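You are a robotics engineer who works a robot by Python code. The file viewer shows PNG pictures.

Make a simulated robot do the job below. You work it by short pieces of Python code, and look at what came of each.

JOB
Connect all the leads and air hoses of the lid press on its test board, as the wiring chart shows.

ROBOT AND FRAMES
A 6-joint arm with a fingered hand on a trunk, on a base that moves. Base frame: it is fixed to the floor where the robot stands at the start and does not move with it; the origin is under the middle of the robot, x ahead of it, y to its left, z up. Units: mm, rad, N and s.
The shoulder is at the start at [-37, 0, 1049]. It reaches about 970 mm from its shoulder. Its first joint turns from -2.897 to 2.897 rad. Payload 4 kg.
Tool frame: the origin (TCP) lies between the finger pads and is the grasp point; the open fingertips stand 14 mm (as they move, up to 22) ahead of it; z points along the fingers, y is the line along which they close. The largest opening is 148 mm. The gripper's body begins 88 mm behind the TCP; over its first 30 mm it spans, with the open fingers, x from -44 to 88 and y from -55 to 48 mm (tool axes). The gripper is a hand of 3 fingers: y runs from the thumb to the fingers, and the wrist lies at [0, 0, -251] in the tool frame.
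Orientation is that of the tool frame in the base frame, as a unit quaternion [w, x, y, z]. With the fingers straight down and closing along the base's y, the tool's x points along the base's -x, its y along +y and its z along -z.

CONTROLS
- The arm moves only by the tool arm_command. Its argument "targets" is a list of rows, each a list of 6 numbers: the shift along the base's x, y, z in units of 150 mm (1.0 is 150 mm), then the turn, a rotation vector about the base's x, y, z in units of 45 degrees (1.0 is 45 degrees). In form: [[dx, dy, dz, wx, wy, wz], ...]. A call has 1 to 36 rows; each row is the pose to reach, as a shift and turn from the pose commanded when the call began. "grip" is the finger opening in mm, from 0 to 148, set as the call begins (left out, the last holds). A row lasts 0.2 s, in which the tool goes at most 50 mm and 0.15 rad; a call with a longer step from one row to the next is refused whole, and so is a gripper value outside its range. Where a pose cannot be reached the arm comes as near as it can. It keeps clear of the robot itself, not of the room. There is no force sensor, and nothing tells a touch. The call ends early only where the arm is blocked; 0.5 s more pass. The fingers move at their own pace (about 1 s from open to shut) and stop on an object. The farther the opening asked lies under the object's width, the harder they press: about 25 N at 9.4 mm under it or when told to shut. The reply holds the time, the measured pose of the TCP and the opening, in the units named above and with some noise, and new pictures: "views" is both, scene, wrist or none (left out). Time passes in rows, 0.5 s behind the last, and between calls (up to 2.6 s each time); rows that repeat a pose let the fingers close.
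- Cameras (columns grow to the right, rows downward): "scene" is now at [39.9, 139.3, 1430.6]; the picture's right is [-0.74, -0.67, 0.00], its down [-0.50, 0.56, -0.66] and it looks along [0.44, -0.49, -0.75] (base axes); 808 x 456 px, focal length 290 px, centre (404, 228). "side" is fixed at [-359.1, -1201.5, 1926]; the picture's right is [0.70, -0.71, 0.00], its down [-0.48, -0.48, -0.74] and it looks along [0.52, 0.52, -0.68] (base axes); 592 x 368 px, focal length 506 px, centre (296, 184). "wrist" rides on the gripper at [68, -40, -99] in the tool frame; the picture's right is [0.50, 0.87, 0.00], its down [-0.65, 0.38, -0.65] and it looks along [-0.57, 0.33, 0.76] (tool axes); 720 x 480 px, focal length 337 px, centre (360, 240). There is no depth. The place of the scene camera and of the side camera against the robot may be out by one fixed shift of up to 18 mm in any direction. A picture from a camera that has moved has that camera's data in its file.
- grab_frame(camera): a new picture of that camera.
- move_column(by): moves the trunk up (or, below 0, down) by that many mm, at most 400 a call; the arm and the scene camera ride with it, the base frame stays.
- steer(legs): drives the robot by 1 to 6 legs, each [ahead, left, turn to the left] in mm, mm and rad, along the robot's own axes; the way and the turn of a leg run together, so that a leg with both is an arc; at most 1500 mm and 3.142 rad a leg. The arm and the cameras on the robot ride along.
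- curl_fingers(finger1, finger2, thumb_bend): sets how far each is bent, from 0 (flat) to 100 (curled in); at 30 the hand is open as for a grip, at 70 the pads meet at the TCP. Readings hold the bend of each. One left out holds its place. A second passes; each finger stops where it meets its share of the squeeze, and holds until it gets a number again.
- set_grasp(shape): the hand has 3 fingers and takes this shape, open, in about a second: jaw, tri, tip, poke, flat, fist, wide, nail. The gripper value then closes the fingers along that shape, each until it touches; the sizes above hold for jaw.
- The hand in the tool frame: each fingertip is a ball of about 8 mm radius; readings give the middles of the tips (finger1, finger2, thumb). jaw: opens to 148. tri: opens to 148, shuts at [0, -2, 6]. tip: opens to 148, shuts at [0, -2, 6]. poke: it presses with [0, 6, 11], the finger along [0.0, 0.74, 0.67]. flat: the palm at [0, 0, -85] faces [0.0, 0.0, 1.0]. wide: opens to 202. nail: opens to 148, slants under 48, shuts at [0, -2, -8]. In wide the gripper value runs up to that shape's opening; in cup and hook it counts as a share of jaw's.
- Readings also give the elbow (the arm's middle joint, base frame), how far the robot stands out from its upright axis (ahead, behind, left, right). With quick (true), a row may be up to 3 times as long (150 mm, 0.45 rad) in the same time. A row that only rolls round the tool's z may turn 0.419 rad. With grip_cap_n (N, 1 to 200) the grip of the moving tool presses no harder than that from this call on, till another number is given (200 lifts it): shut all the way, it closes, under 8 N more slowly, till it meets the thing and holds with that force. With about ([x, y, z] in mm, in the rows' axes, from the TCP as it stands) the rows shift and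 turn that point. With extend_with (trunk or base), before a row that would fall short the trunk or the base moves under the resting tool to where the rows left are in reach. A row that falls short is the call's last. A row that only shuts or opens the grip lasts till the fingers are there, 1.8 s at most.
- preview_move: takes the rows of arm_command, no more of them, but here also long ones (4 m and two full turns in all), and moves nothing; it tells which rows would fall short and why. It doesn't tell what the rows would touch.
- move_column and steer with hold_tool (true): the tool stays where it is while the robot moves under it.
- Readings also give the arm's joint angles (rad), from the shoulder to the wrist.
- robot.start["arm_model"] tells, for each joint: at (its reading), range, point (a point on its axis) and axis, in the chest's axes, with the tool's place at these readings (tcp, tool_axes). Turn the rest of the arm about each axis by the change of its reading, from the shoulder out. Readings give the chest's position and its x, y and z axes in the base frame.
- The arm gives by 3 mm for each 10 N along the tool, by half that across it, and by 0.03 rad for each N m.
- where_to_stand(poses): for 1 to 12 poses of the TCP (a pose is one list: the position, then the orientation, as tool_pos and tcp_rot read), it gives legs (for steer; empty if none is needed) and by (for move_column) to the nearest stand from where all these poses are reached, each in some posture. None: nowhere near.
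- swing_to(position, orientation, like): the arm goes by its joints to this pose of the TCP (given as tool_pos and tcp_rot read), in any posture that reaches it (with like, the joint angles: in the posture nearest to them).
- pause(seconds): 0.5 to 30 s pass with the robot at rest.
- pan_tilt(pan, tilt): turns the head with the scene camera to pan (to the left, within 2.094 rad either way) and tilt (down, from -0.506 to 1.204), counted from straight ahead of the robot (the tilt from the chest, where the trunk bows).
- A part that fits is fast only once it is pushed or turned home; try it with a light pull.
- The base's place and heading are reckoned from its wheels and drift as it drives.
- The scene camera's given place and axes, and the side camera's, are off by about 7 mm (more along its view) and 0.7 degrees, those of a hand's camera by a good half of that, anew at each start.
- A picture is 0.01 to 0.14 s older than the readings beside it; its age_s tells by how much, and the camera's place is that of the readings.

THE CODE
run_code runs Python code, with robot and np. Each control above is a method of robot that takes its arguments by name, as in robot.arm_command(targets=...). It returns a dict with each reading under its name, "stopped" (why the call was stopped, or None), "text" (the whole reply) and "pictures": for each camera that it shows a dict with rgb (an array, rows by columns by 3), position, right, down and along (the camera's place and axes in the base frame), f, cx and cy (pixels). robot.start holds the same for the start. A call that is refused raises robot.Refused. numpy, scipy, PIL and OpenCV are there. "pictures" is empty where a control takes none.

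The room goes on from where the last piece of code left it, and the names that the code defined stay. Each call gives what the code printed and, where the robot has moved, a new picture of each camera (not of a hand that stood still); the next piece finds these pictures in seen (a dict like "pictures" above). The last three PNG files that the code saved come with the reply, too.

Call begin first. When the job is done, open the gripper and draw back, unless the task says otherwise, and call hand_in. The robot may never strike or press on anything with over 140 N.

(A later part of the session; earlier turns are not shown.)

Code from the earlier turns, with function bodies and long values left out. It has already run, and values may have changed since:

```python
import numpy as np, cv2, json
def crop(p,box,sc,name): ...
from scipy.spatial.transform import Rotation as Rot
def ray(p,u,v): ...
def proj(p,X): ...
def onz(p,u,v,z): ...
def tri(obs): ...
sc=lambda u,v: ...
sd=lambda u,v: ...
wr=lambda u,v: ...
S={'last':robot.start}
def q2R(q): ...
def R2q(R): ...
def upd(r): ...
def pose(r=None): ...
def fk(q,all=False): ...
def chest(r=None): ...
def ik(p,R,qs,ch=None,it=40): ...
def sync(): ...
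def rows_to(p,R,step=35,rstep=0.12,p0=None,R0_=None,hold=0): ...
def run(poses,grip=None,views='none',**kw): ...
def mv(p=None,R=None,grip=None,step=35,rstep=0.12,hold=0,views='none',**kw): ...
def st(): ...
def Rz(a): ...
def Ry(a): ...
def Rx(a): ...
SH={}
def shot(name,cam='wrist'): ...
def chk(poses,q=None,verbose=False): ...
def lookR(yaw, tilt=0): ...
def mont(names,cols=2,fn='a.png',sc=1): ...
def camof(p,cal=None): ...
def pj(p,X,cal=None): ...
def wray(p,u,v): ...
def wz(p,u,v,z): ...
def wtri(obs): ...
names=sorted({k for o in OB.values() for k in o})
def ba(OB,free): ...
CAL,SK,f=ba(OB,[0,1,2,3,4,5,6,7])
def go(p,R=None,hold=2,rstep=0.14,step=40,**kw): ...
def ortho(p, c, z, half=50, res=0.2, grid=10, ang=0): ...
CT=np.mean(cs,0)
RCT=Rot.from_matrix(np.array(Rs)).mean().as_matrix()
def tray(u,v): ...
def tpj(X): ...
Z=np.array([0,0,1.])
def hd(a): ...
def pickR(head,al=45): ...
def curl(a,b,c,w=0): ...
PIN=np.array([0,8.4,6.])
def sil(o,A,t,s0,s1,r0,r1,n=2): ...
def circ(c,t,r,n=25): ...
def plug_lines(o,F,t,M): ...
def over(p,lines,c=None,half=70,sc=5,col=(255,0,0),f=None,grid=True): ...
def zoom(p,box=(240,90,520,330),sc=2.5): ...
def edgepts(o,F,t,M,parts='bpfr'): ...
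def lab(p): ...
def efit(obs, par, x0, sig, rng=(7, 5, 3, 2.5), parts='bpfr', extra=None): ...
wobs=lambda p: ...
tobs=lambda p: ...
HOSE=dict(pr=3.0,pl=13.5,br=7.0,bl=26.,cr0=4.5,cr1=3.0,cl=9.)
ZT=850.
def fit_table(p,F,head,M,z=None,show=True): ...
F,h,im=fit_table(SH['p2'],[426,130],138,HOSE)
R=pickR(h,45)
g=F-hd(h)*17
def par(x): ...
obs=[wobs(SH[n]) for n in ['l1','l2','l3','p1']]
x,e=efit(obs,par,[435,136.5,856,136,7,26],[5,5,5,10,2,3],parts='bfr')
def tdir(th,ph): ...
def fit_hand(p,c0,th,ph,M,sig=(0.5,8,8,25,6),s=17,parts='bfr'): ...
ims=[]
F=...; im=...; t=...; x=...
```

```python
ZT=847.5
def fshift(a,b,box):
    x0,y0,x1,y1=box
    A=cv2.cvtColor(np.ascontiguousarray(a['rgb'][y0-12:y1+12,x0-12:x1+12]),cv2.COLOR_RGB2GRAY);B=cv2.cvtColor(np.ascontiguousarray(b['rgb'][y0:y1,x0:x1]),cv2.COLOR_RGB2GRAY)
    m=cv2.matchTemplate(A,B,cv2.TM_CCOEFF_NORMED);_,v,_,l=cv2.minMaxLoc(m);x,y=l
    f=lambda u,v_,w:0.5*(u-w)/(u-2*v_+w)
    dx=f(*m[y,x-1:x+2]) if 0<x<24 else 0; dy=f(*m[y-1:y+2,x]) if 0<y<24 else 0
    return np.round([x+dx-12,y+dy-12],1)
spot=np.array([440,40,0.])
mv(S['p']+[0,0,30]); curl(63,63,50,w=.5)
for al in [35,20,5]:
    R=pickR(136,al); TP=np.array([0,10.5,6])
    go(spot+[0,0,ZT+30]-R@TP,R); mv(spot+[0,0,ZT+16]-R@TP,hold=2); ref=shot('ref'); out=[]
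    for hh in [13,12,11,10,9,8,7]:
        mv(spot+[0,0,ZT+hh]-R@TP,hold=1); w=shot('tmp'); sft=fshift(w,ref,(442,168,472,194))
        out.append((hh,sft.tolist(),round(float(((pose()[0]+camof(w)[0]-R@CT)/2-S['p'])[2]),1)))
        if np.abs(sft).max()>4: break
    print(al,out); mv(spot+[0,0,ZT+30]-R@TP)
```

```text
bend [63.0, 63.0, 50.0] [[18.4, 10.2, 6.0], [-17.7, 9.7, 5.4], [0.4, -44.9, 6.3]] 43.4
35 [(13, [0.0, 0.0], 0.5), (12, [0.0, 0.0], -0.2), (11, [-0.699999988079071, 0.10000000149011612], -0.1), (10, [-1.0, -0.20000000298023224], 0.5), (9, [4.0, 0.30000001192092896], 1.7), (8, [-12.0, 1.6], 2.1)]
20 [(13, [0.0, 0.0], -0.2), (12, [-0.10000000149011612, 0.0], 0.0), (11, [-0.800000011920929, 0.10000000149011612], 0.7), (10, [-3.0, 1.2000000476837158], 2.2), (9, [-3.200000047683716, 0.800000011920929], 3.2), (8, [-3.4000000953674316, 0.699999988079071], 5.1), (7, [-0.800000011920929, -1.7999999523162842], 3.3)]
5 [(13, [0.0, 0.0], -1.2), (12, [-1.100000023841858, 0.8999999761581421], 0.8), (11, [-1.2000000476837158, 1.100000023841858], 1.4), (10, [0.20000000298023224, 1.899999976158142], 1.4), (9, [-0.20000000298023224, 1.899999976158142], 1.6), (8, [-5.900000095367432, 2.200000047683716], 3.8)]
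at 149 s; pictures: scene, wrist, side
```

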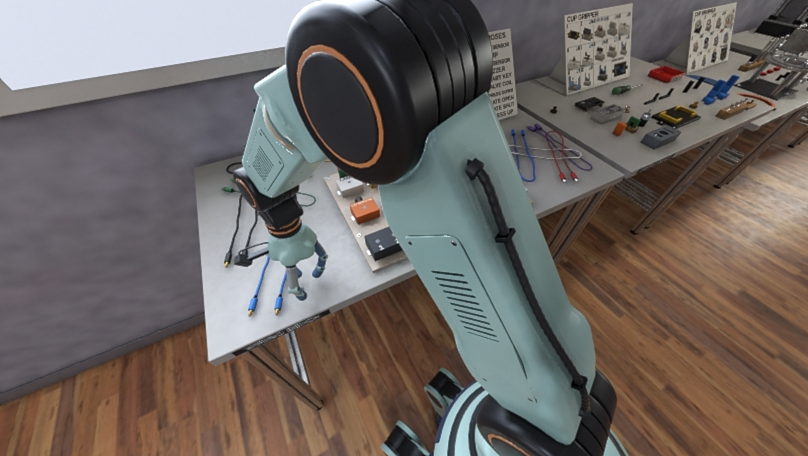

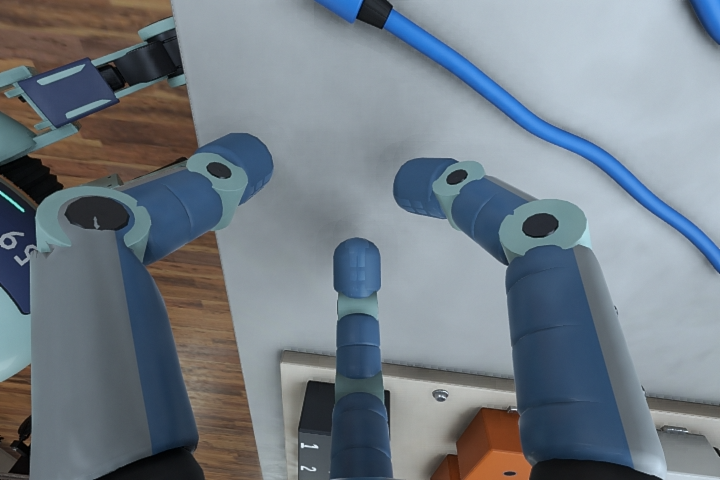

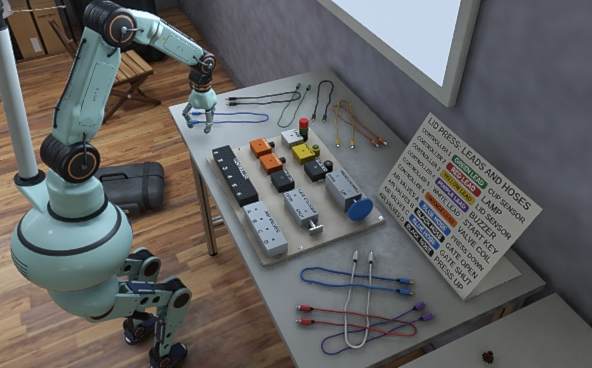

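```python
F,h,im=fit_table(SH['p3'],[430,132],137,HOSE)
curl(63,63,62,w=.3)
TH=np.array([0,-26.5,7.5])
R=pickR(h,6.5); t=hd(h); O=np.array([F[0],F[1],ZT])
go(O+t*8.5+Z*45-R@TH,R); w=shot('s0'); F,h,im2=fit_table(w,F,h,HOSE)
R=pickR(h,6.5); t=hd(h); O=np.array([F[0],F[1],ZT])
mv(O+t*8.5+Z*28-R@TH,R,step=8,hold=2); w=shot('s1'); F,h,im3=fit_table(w,F,h,HOSE)
mont([im,im2,im3],3)
```

```text
fit [424.87 130.88 854.5 ] 138.05355014362158 0.05265459851918506
Traceback (most recent call last):
  File "code22", line 3, in <module>
    curl(63,63,62,w=.3)
    ~~~~^^^^^^^^^^^^^^^
  File "code13", line 8, in curl
    if w: r=upd(robot.pause(seconds=w))
                ~~~~~~~~~~~^^^^^^^^^^^
Refused: 0.3 is not a number from 0.5 to 30
at 150 s; pictures: scene, wrist, side
```

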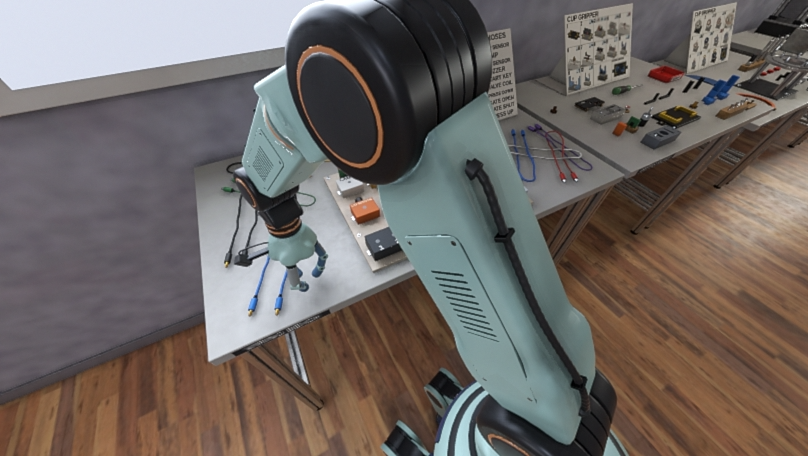

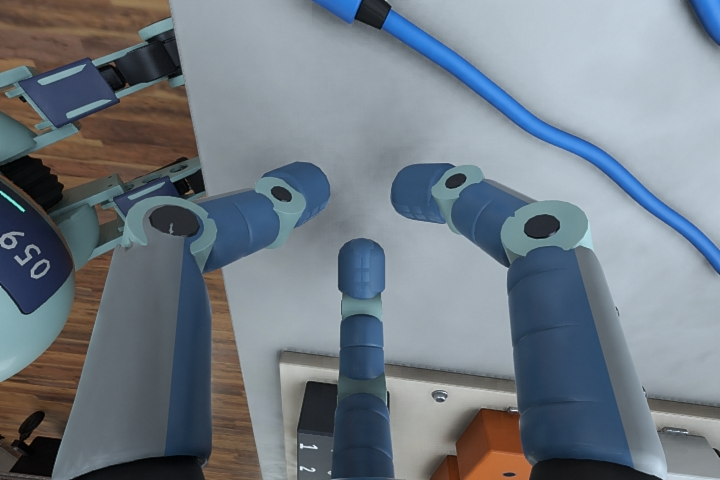

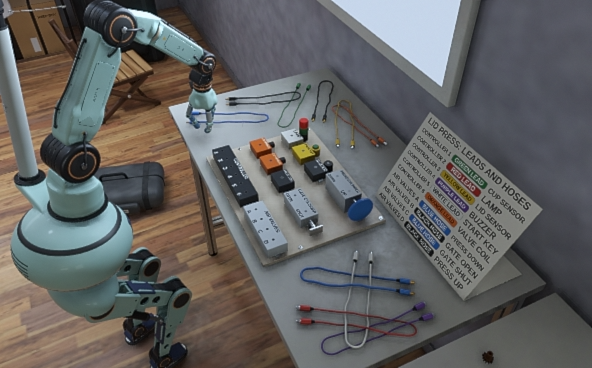

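```python
_camof=camof
def camof(p,cal=None):
    if cal is None and 'cp' in p: return p['cp']+p['cR']@CT,p['cR']@RCT,p['f']*(1+CAL[6]),CAL[7]
    return _camof(p,cal)
_shot=shot
def shot(name='tmp',cam='wrist'):
    p=_shot(name,cam)
    if cam=='wrist': p['cp'],p['cR']=S['p'].copy(),S['R'].copy()
    return p
TH=np.array([0,-26.5,7.5])
R=pickR(h,6.5); t=hd(h); O=np.array([F[0],F[1],ZT])
mv(S['p']+Z*15)
go(O+t*8.5+Z*45-R@TH,R); w=shot('s0'); F,h,im2=fit_table(w,F,h,HOSE)
R=pickR(h,6.5); t=hd(h); O=np.array([F[0],F[1],ZT])
mv(O+t*8.5+Z*28-R@TH,R,step=8,hold=2); w=shot('s1'); F,h,im3=fit_table(w,F,h,HOSE)
mont([im,im2,im3],3)
```

```text
fit [425.72 131.32 854.5 ] 138.08298746592578 0.0781902788490204
fit [425.97 131.11 854.5 ] 137.94172936030162 0.06705447151872226
at 152 s; pictures: scene, wrist, side, a.png
```

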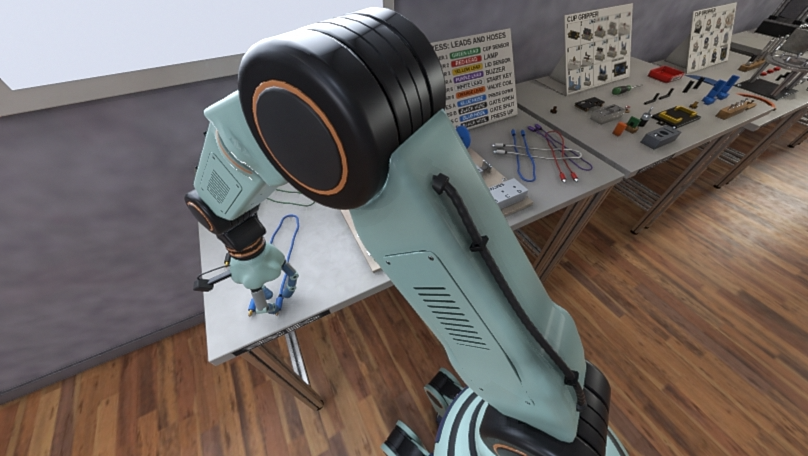

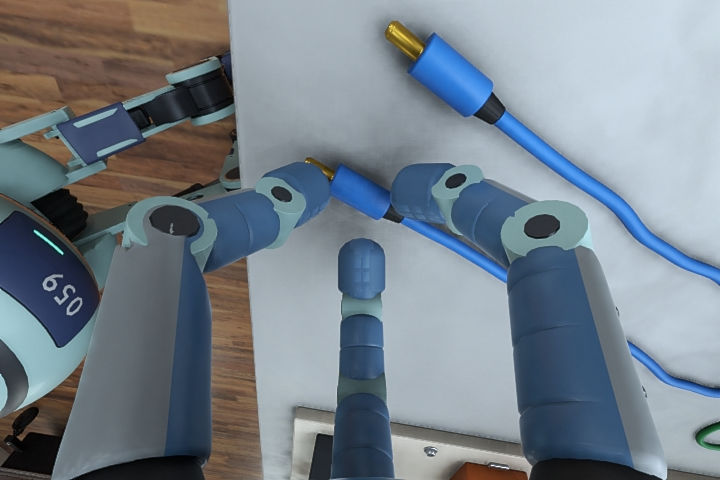

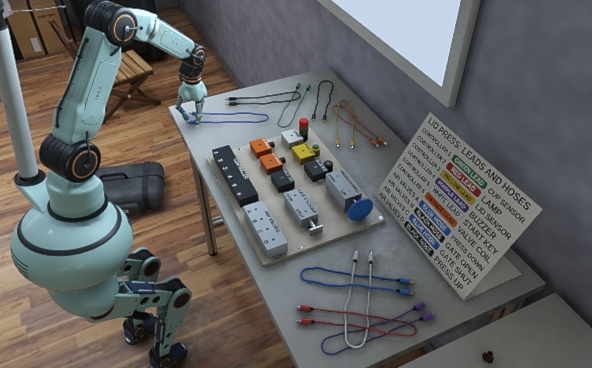

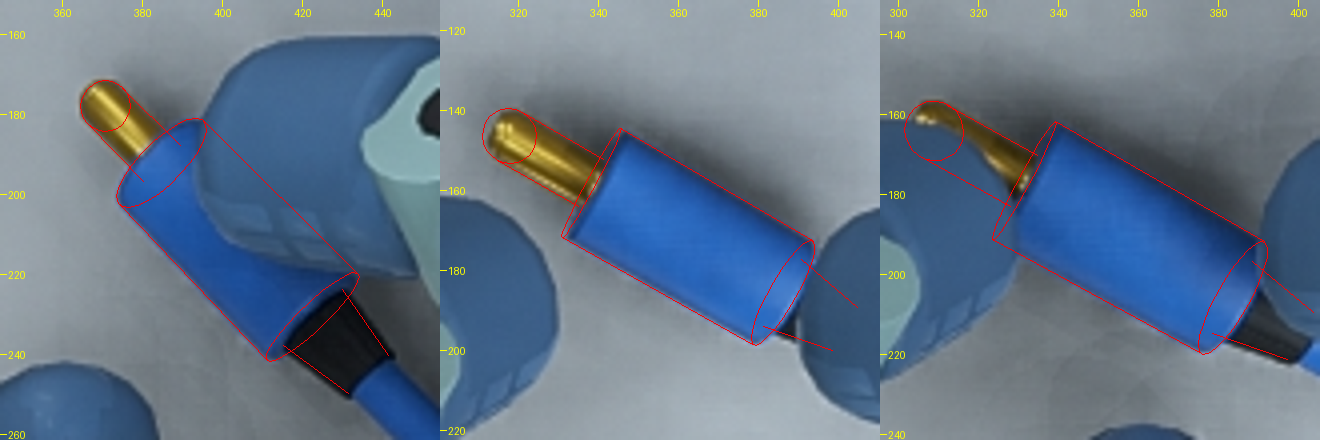

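```python
R=pickR(h,6.5); t=hd(h); O=np.array([F[0],F[1],ZT]); ims=[]
for X,H in [(8.5,22),(9,20),(11,18.7),(13,17.4),(15,15.8),(16,14.5)]:
    mv(O+t*X+Z*H-R@TH,R,step=3,hold=1); w=shot('ss%d'%len(ims)); ims.append(zoom(w,sc=1.8)); print(X,H,S['last']['fingertips'])
mont(ims,3)
```

```text
8.5 22 [[18.2, 10.8, 6.0], [-17.8, 10.5, 6.2], [-0.6, -23.0, 5.3]]
9 20 [[18.2, 10.8, 6.0], [-17.8, 10.5, 6.2], [-0.6, -23.0, 5.3]]
11 18.7 [[18.2, 10.8, 6.0], [-17.8, 10.5, 6.2], [-0.1, -23.1, 7.2]]
13 17.4 [[18.2, 10.8, 6.0], [-17.8, 10.5, 6.2], [-0.1, -23.1, 7.2]]
15 15.8 [[18.2, 10.8, 6.0], [-17.8, 10.5, 6.2], [-0.4, -22.7, 6.8]]
16 14.5 [[18.2, 10.8, 6.0], [-17.8, 10.5, 6.2], [0.4, -28.0, 3.8]]
at 159 s; pictures: scene, wrist, side, a.png
```

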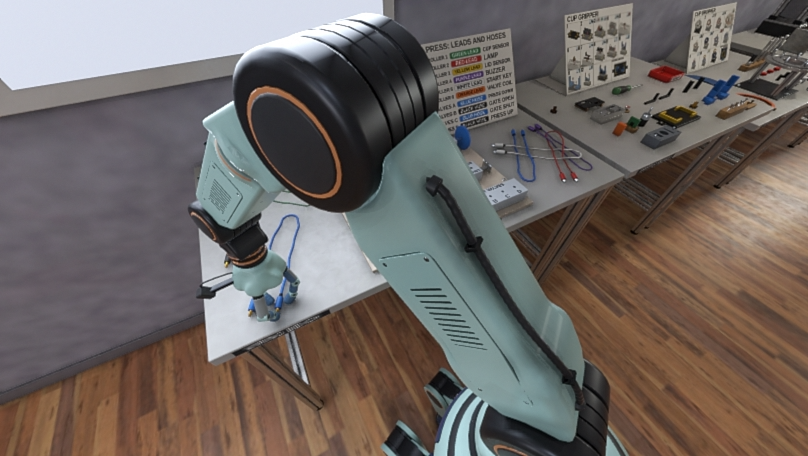

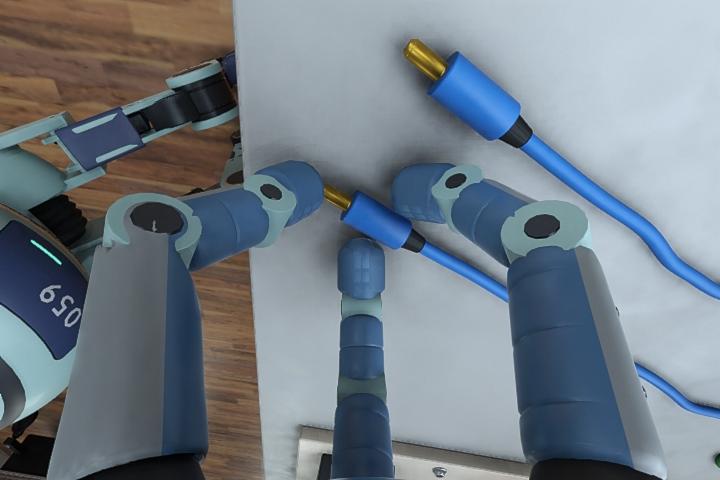

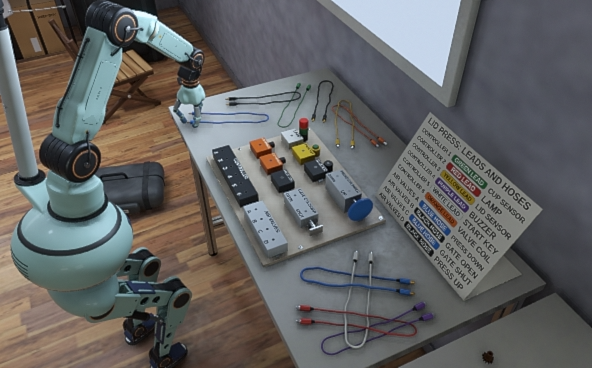

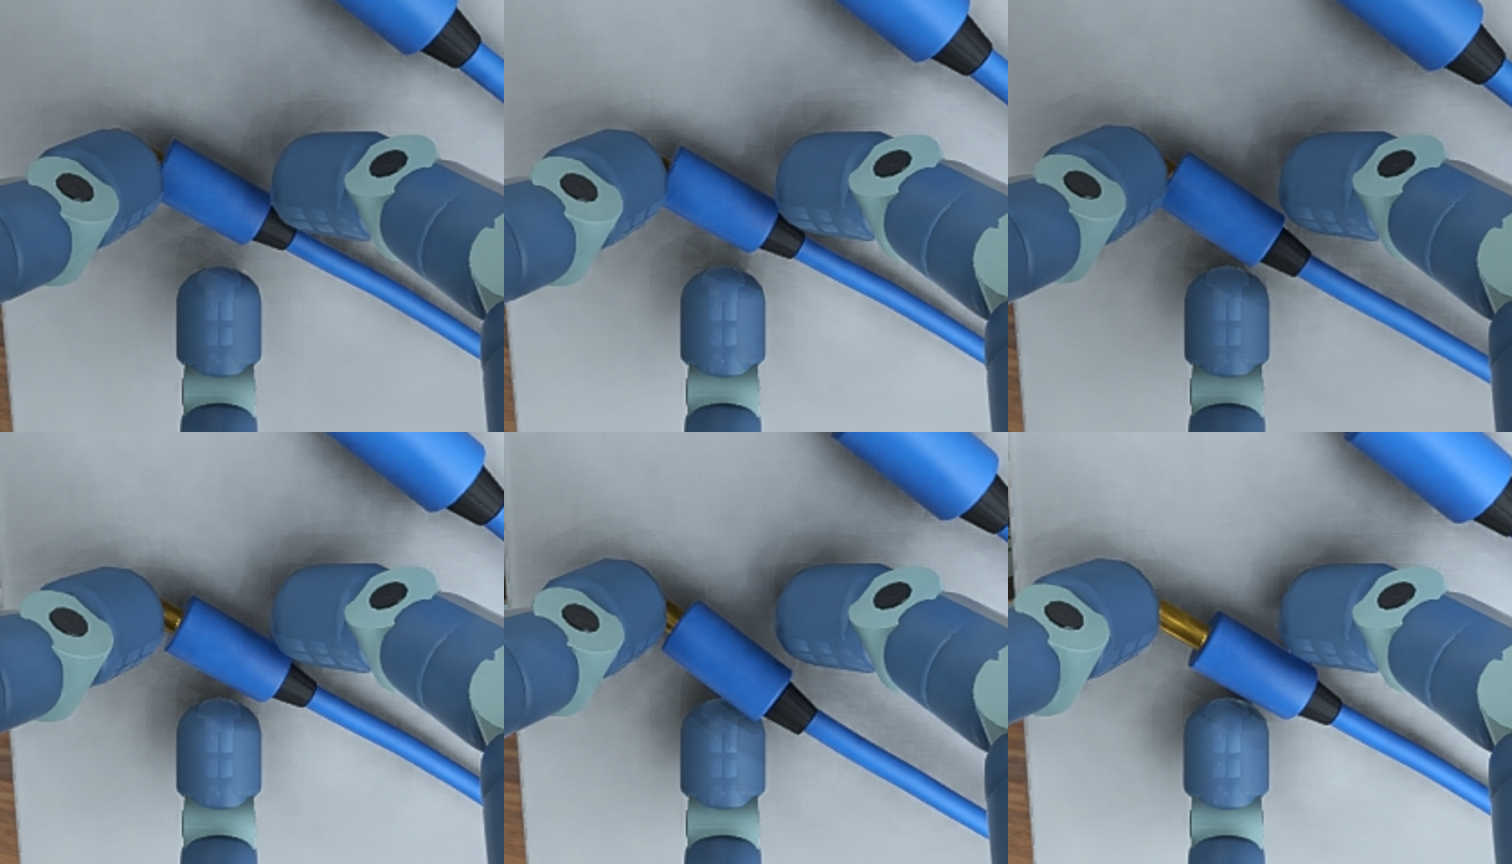

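```python
def sdir(h,g): return hd(h)*np.cos(np.radians(g))-Z*np.sin(np.radians(g))
def fit_see(p,O,h,M,g0=10):
    def par(x):
        tt=sdir(x[2],x[3]);up=np.cross(tt,np.cross(Z,hd(x[2])))
        return np.array([x[0],x[1],ZT])+up*M['br'],tt,M
    best=None
    for g in(0,10,20):
        x,e=efit([wobs(p)],par,[O[0],O[1],h,g],[3,3,2,15],parts='bfr')
        if best is None or e<best[1]: best=(x,e)
    x,e=best;F_,tt,_=par(x)
    return x,e,over(p,plug_lines(camof(p)[0],F_,tt,M),half=60,sc=4)
ims=[]
for i in range(6):
    x,e,im=fit_see(SH['ss%d'%i],O,h,HOSE);print(i,x,e,'along',(x[:2]-O[:2])@t[:2]);ims.append(im)
mont(ims,3)
print(upd(robot.pause(seconds=.5))['fingertips']); st()
```

```text
0 [425.52 132.07 136.66  -2.65] 0.07110199715615273 along 0.9769947828932554
1 [425.92 131.6  136.37  -2.32] 0.029531921005067824 along 0.3657686264415214
2 [425.9  131.46 136.64   7.18] 0.17635854451837196 along 0.28176293693257115
3 [426.33 130.79 135.64  -2.09] 0.13070427380207594 along -0.4808964391358611
4 [426.83 130.15 138.7   18.61] 0.07689734629856759 along -1.2815156968580999
5 [427.9  129.83 137.95   3.  ] 0.14444619814453669 along -2.294372726566366
[[18.2, 9.4, 6.1], [-19.7, 11.3, 6.3], [-0.4, -24.2, 5.4]]
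t 159.4 pos [434.  123.4 866.6] err [-0.27 -0.22  0.15] rerr [-0.29 -0.14  0.06] g 23.8 q [-0.22, 0.407, 0.0, 1.801, 0.066, 0.826, 0.902]
at 160 s; pictures: scene, wrist, side, a.png
```

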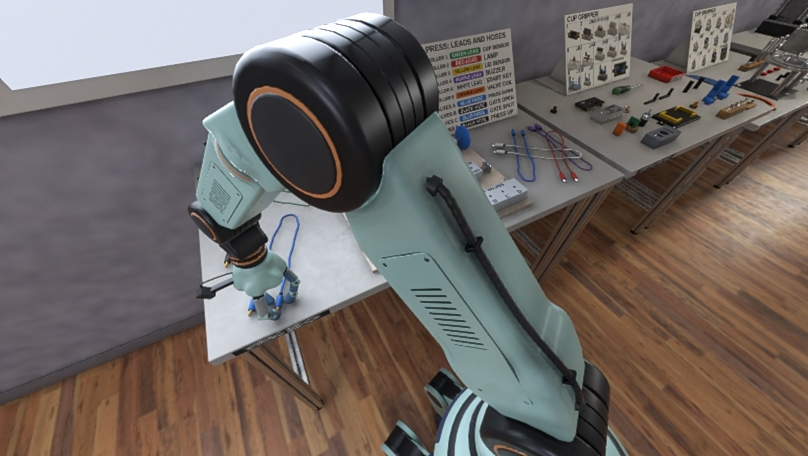

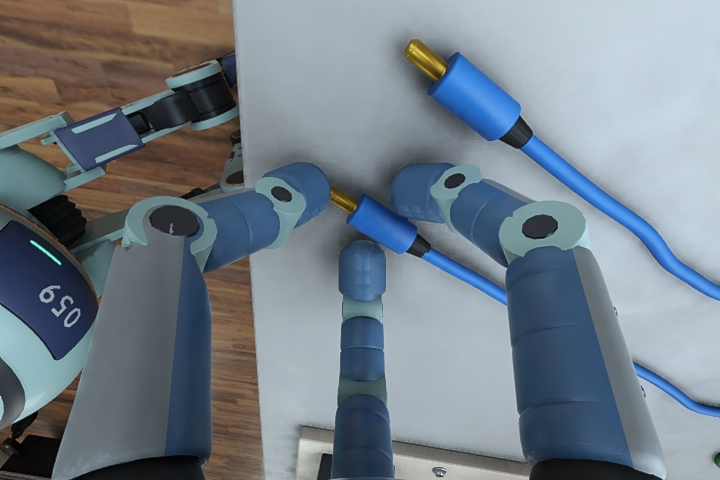

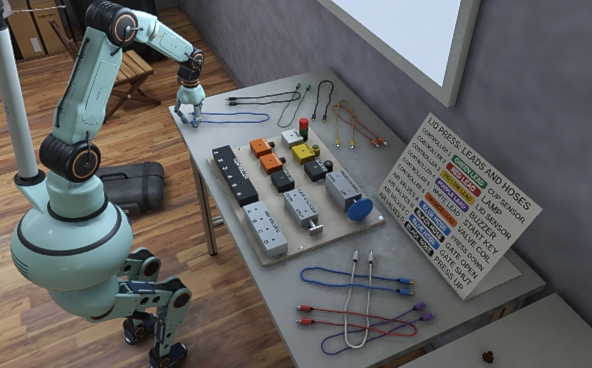

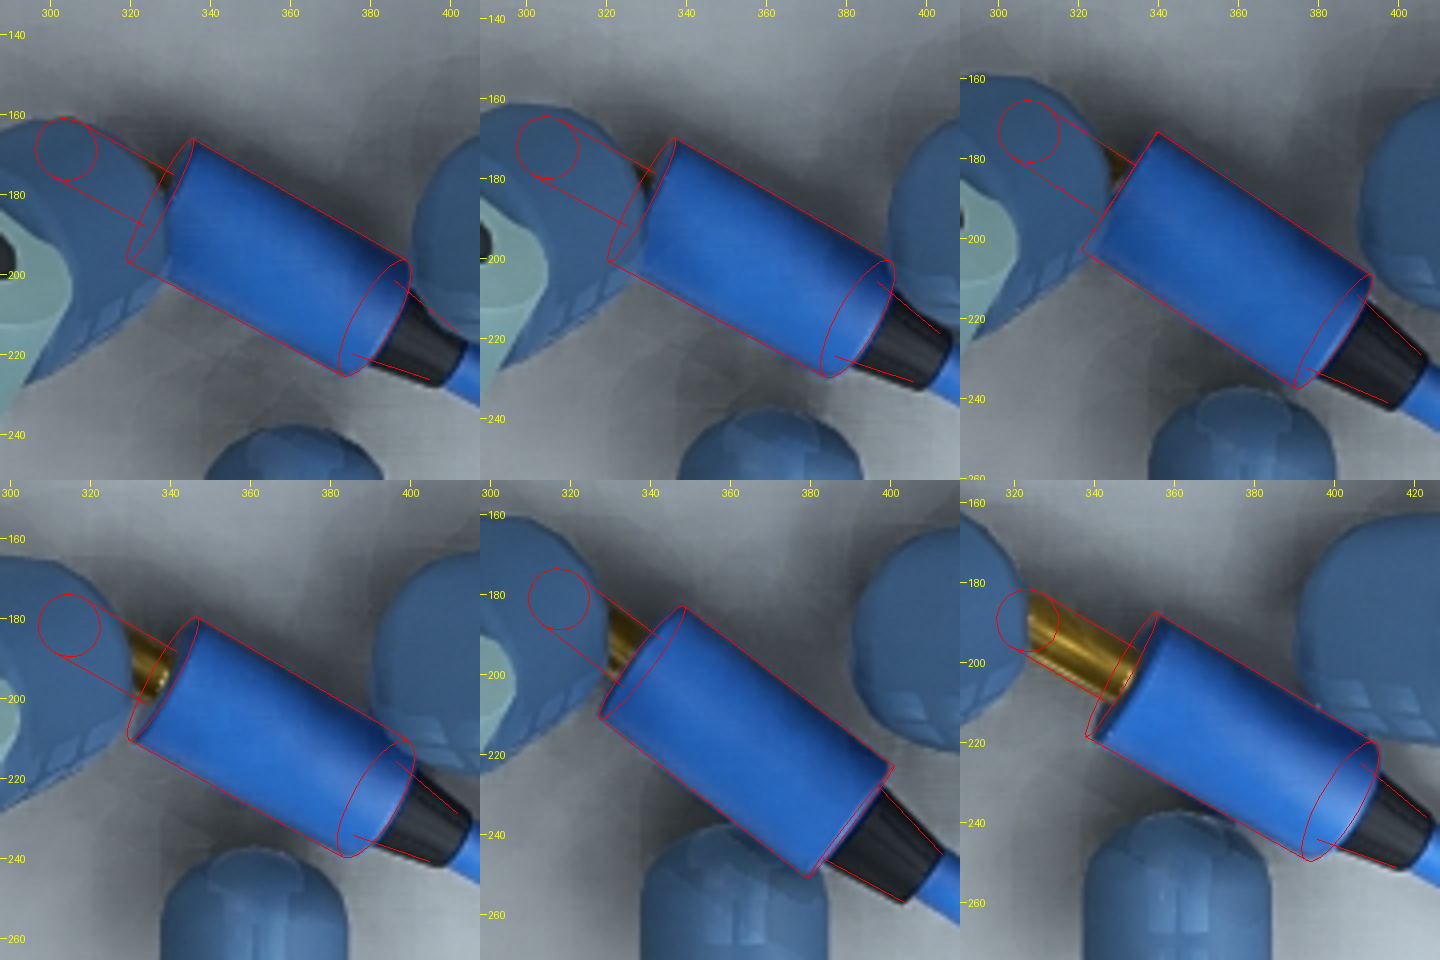

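```python
mv(S['p']+Z*15,step=5); mv(grip=30,hold=5); print(S['last']['fingertips'])
F,h,im=fit_table(shot(),F-t*7,h,HOSE)
R=pickR(h,6.5); t=hd(h); O=np.array([F[0],F[1],ZT]); ims=[]
mv(O+t*8+Z*26-R@TH,R,step=5,hold=1)
F,h,im=fit_table(shot(),F,h,HOSE);O=np.array([F[0],F[1],ZT])
for X,H in [(8,21),(9,19.5),(11,18),(12.5,16.7),(14,15.3),(14,15.3)]:
    mv(O+t*X+Z*H-R@TH,R,step=3,hold=1); w=shot('ss%d'%len(ims)); x,e,im=fit_see(w,O,h,HOSE); ims.append(im); print(X,H,S['last']['fingertips'],x,'along',(x[:2]-O[:2])@t[:2])
mont(ims,3)
```

```text
[[21.1, 11.9, 5.8], [-20.8, 11.5, 6.2], [-0.1, -23.1, 6.1]]
fit [432.13 125.87 854.5 ] 134.79323854497093 0.1673768119030719
fit [431.33 125.71 854.5 ] 134.90563795018792 0.03692791447907484
8 21 [[21.1, 11.9, 5.8], [-20.8, 11.5, 6.2], [-0.1, -23.1, 6.1]] [432.02 126.02 133.9   -2.29] along -0.26527389169648585
9 19.5 [[21.1, 11.9, 5.8], [-20.8, 11.5, 6.2], [-0.1, -23.1, 6.1]] [431.9  125.83 134.25   0.06] along -0.32071943510179957
11 18 [[21.1, 11.9, 5.8], [-20.8, 11.5, 6.2], [-0.1, -23.1, 6.1]] [431.48 126.42 134.1    3.85] along 0.3951722185198257
12.5 16.7 [[21.1, 11.9, 5.8], [-20.8, 11.5, 6.2], [-0.1, -23.1, 6.1]] [432.05 126.15 134.67   6.92] along -0.1969585527498755
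14 15.3 [[21.1, 11.9, 5.8], [-20.8, 11.5, 6.2], [-0.1, -23.1, 6.1]] [433.36 126.15 137.36  14.93] along -1.1183057904895382
14 15.3 [[21.1, 11.9, 5.8], [-20.8, 11.5, 6.2], [0.4, -23.2, 4.9]] [433.15 126.89 134.85   6.99] along -0.44041440682444954
at 172 s; pictures: scene, wrist, side, a.png
```

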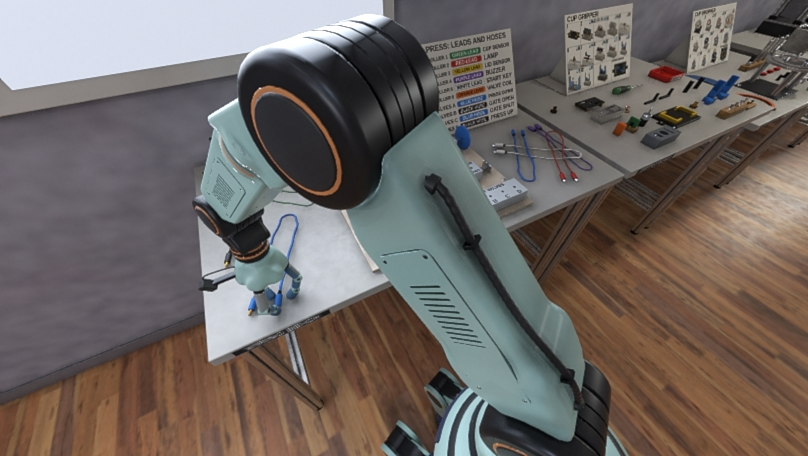

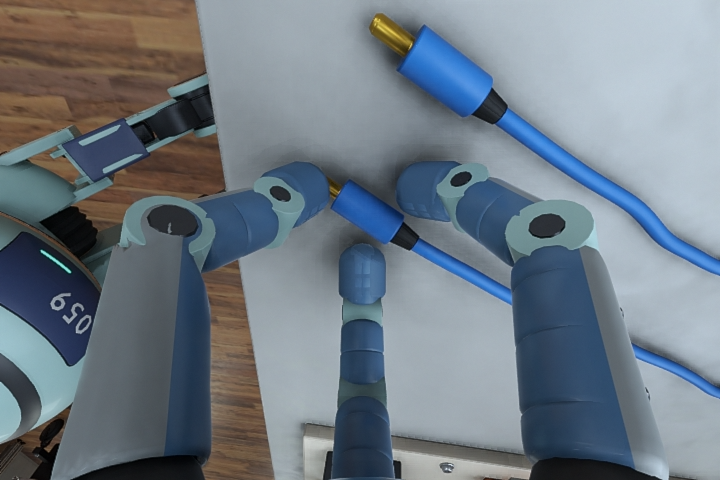

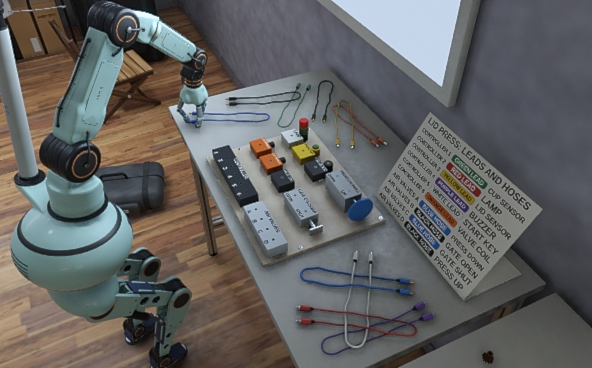

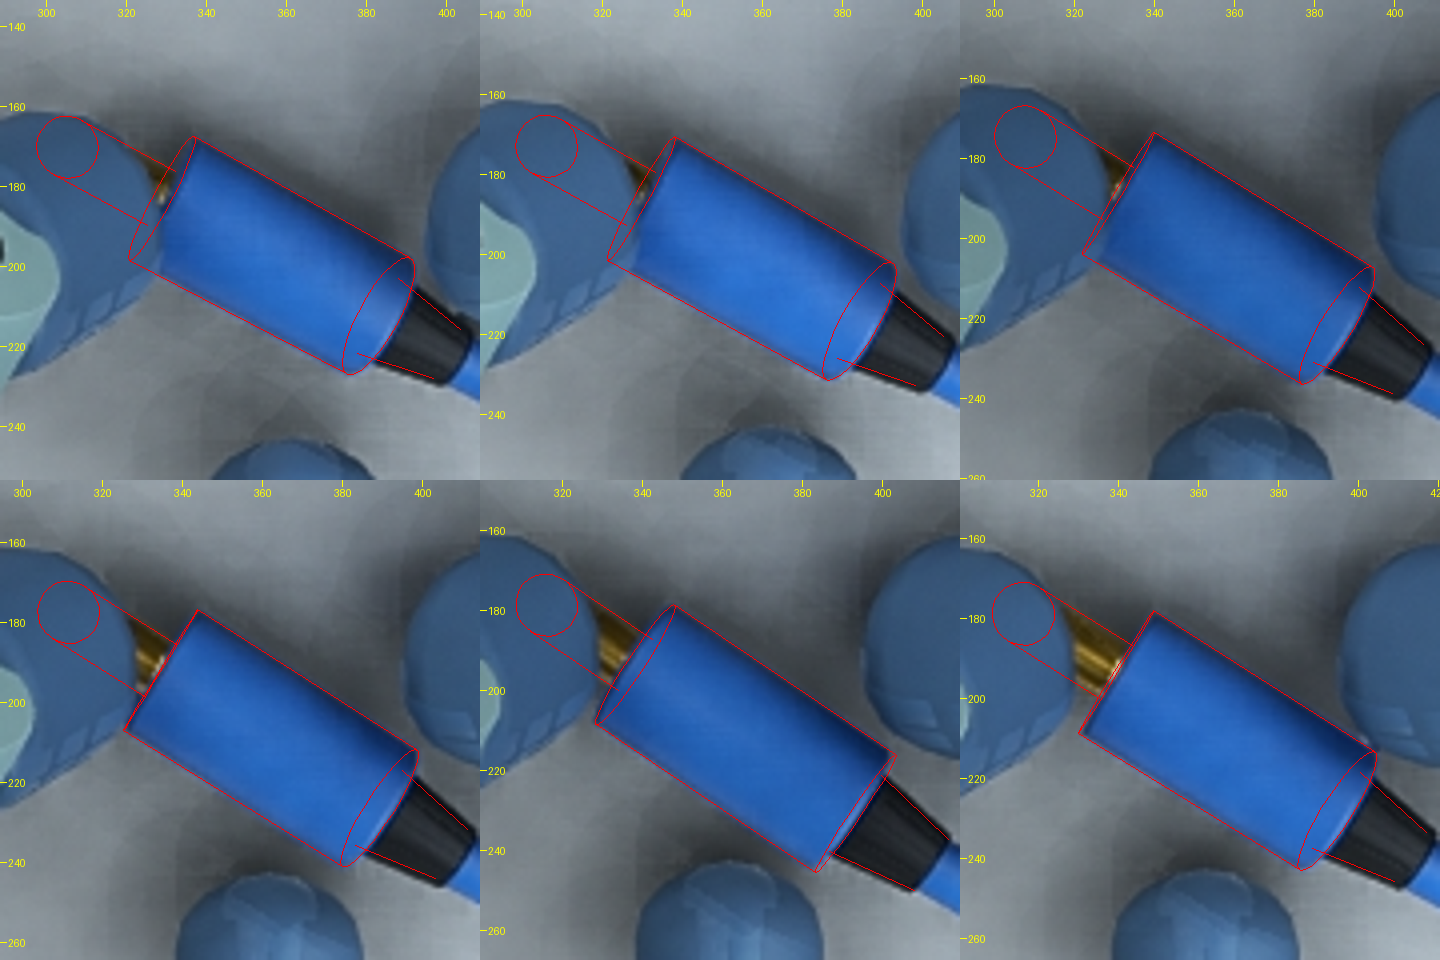

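```python
mv(S['p']+Z*40,step=10)
curl(62,62,35,w=.5)
FL=np.array([0,9.4,7.5])   # middle between the two finger ends when they pinch
def pickB(head,be=5): return pickR(head+180,be)
def turn_to(p,R,sgn=None,**kw):
    # go by a yaw of chosen sign
    w=Rot.from_matrix(R@S['R'].T).as_rotvec()
    if sgn is not None and np.linalg.norm(w)>1.5:
        a=np.degrees(np.arctan2(*(R@S['R'].T)[[1,0],0])); a=a%360 if sgn>0 else a%360-360
        Rm=Rz(a/2)@S['R']; ps=rows_to((S['p']+p)/2,Rm,rstep=.14); ps+=rows_to(p,R,rstep=.14,p0=ps[-1][0],R0_=Rm,hold=2)
    else: ps=rows_to(p,R,rstep=.14,hold=2)
    c=chk(ps)
    if c[0]<0.03 or c[1]>0.6: raise Exception('bad path %s'%(c,))
    return run(ps,**kw)
R=pickB(h,5); g=F-hd(h)*18; g[2]=ZT
turn_to(g+Z*45-R@FL,R,sgn=1); st()
F,h,im=fit_table(shot('q0'),F,h,HOSE)
mont([im],1)
```

```text
bend [62.0, 62.0, 36.0] [[21.1, 11.9, 5.8], [-20.8, 11.5, 6.2], [0.6, -75.2, 5.8]] 74.2
t 184.0 pos [449.6 106.3 901.1] err [-0.58 -0.49  0.31] rerr [0.15 0.02 0.06] g 74.2 q [-0.265, 0.318, 0.0, 1.84, -0.173, 0.775, -1.976]
fit [434.59 125.45 854.5 ] 134.48360088590184 0.07091834973263561
at 184 s; pictures: scene, wrist, side, a.png
```

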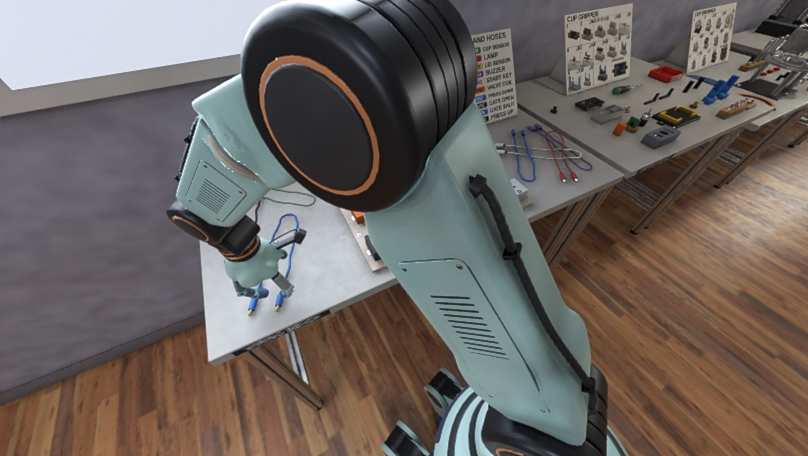

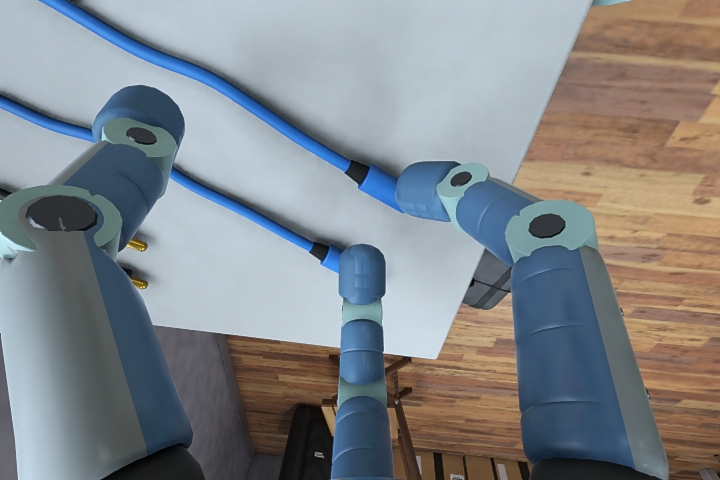

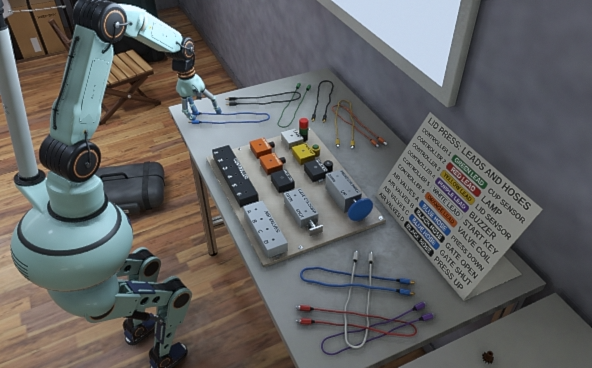

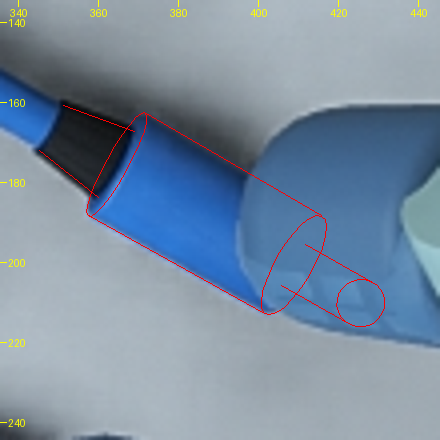

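```python
R=pickB(h,5); g=F-hd(h)*18; g[2]=ZT
mv(g+Z*18-R@FL,R,step=10,hold=1); F,h,im=fit_table(shot(),F,h,HOSE)
R=pickB(h,5); g=F-hd(h)*18; g[2]=ZT
mv(g+Z*10.3-R@FL,R,step=4,hold=1); ims=[zoom(shot(),sc=1.8)]
curl(64.5,64.5,None); curl(67.5,67.5,None,w=.5); ims.append(zoom(shot('q1'),sc=1.8))
mv(g+Z*25-R@FL,step=4,hold=1); print(S['last']['fingertips']); ims.append(zoom(shot('q2'),sc=1.8))
for i in range(3):
    r=upd(robot.pause(seconds=4)); print(r['fingertips'],r['bend']); ims.append(zoom(shot('q3'),sc=1.8))
mont(ims,3)
```

```text
fit [433.94 126.13 854.5 ] 134.49043822744795 0.22997510373329794
bend [63.0, 64.0, 36.0] [[18.2, 10.6, 6.4], [-16.1, 10.4, 5.8], [0.6, -75.2, 5.8]] 72.1
bend [67.0, 66.0, 36.0] [[10.7, 7.1, 6.1], [-14.3, 7.5, 6.1], [0.6, -75.2, 5.8]] 67.7
[[14.9, 5.9, 5.6], [-10.5, 5.6, 5.2], [0.6, -75.2, 5.8]]
[[13.9, 7.3, 6.4], [-10.5, 5.6, 5.2], [0.6, -75.2, 5.8]] [66.0, 68.0, 36.0]
[[13.9, 7.3, 6.4], [-10.5, 5.6, 5.2], [0.6, -75.2, 5.8]] [66.0, 68.0, 36.0]
[[13.9, 7.3, 6.4], [-10.5, 5.6, 5.2], [0.6, -75.2, 5.8]] [66.0, 68.0, 36.0]
at 202 s; pictures: scene, wrist, side, a.png
```

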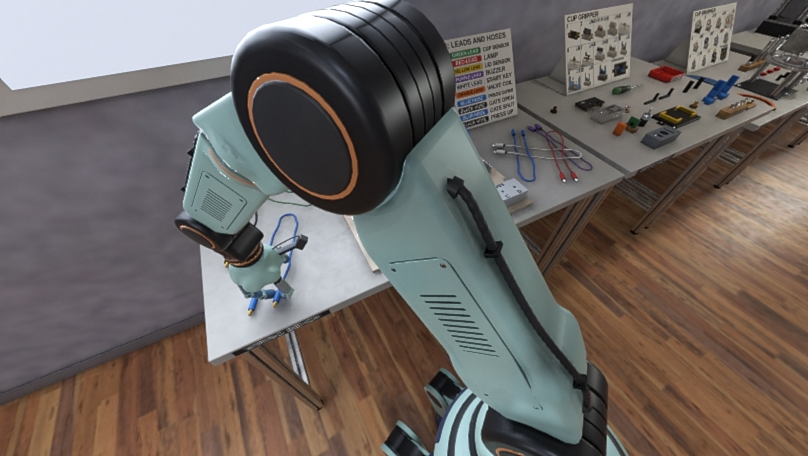

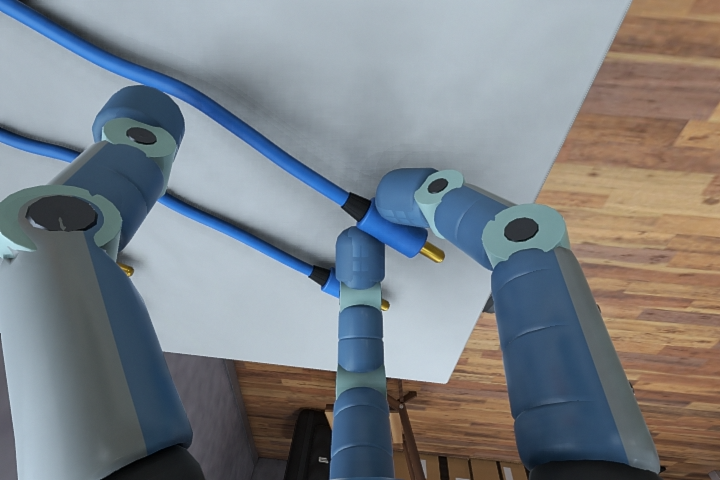

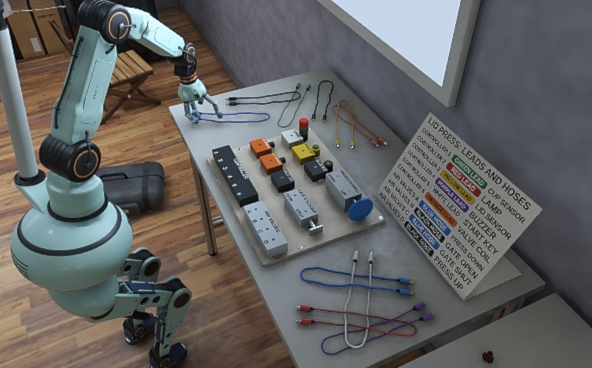

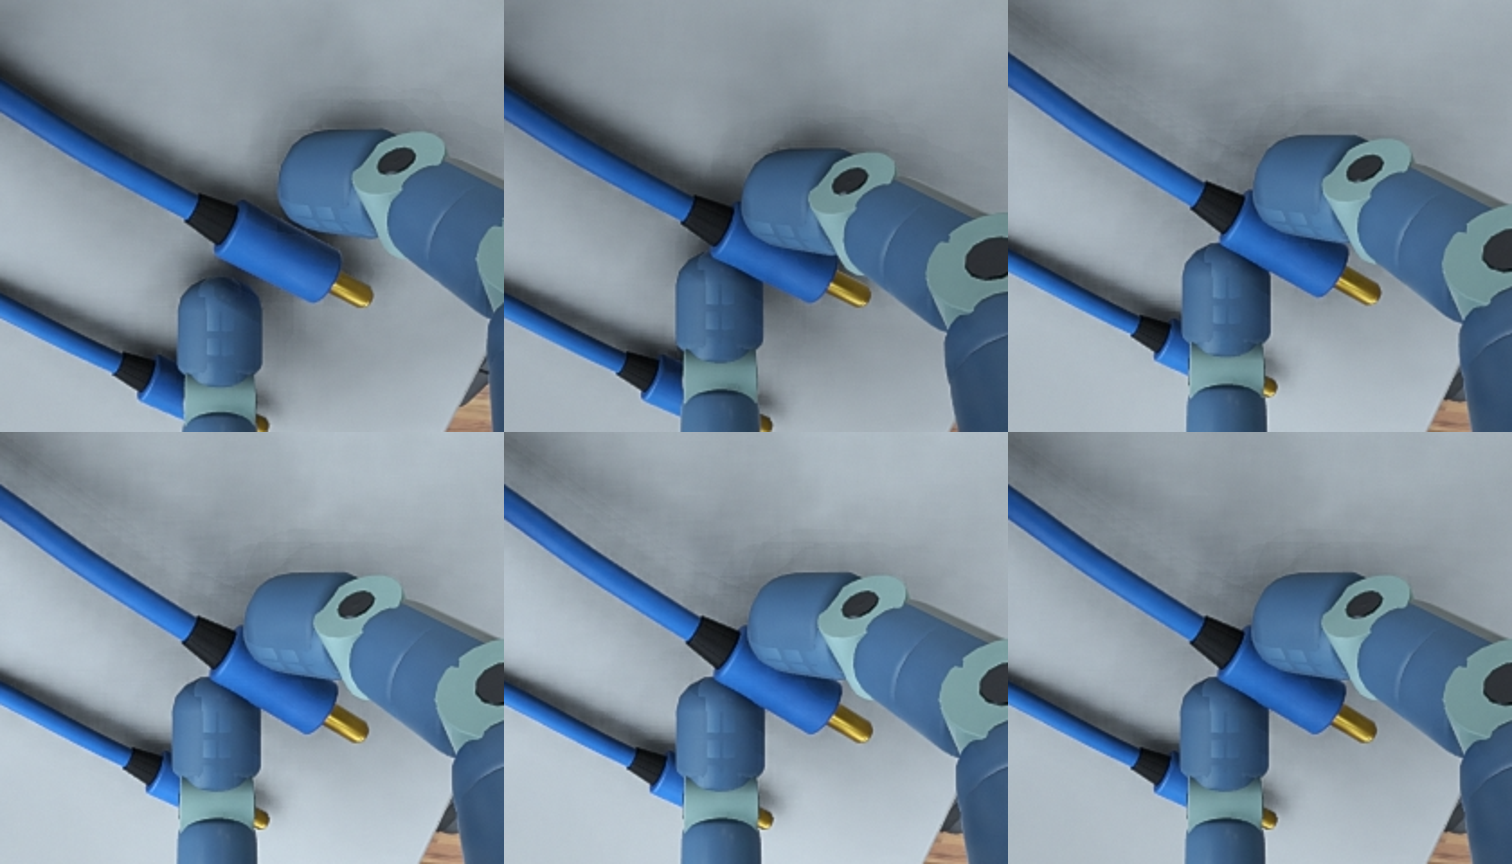

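```python
def fit_hand(p,c0,th,ph,M,sig=(0.5,6,6,25,8),s=17,parts='bfr',multi=True):
    par=lambda x:(np.array(x[:3])+s*tdir(x[3],x[4]),tdir(x[3],x[4]),M)
    best=None
    t0=tdir(th,ph);u0=np.cross(t0,[1,0,0])
    starts=[(0,0,0)]+([(a,b,c) for a in(-3,3) for b in(-3,3) for c in(-10,10)] if multi else [])
    for a,b,c in starts:
        x,e=efit([tobs(p)],par,[*(np.array(c0)+a*t0+b*u0),th+c,ph],sig,parts=parts,rng=(7,5,3,2.5))
        F_,t_,_=par(x);P_,N_=edgepts(CT,F_,t_,M,'bfrp');a_=tpj(P_);n_=tpj(N_)-a_;n_/=np.linalg.norm(n_,axis=1)[:,None]
        uv=np.stack([a_-n_,a_+n_],1).astype(np.float32);v=cv2.remap(lab(p),uv[...,0],uv[...,1],cv2.INTER_LINEAR)
        sc_=np.minimum(np.linalg.norm(v[:,0]-v[:,1],axis=1),30).mean()
        if best is None or sc_>best[0]: best=(sc_,x,F_,t_)
    sc_,x,F_,t_=best; print('hand fit',x,'score %.1f'%sc_)
    return x,F_,t_,over(p,plug_lines(CT,F_,t_,M),f=tpj,half=70,sc=4)
p=SH['q3'];m=p['tips'][:2].mean(0)
x,Fh,th_,im=fit_hand(p,[m[0],m[1]+2,11],-85,0,HOSE)
BH=-20.77; BO=SK['c1'].copy();BO[2]=0
def B(n,u,z=0): return BO+hd(BH)*n+hd(BH-90)*u+Z*z
def toB(X): d=np.asarray(X)-BO; return np.array([d@hd(BH),d@hd(BH-90),d[2]])
for k in names: print(k,toB(SK[k]))
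c=B(100,200)
o1=ortho(SH['b2'],c,895,half=(190,300),res=.5,ang=BH,grid=20);o2=ortho(SH['b9'],c,895,half=(190,300),res=.5,ang=BH,grid=20)
mont([im],1,'a.png');mont([o2],1,'b.png')
```

```text
hand fit [  0.25   9.33  11.41 -98.31  -2.02] score 23.9
A [  0.08 294.96 894.38]
B [  0.25 337.06 894.9 ]
C [  0.42 379.07 894.79]
D [ -0.11 422.18 893.44]
buz [241.18 197.22 888.48]
c1 [  0.     0.   895.07]
c2 [  0.11  42.98 894.87]
c3 [ -0.03  86.08 894.7 ]
c4 [ -0.1  129.07 894.91]
c5 [  0.08 172.07 894.92]
c6 [ -0.02 215.25 894.96]
coil [125.43 197.59 889.63]
cup [125.16 107.32 890.08]
down [266.11 291.55 917.8 ]
key [240.54 107.21 889.28]
lamp [240.73  16.17 888.61]
lid [125.33  17.23 890.03]
open [125.35 291.76 896.04]
shut [125.72 363.85 895.79]
up [266.96 364.31 916.5 ]
at 202 s; pictures: a.png, b.png
```

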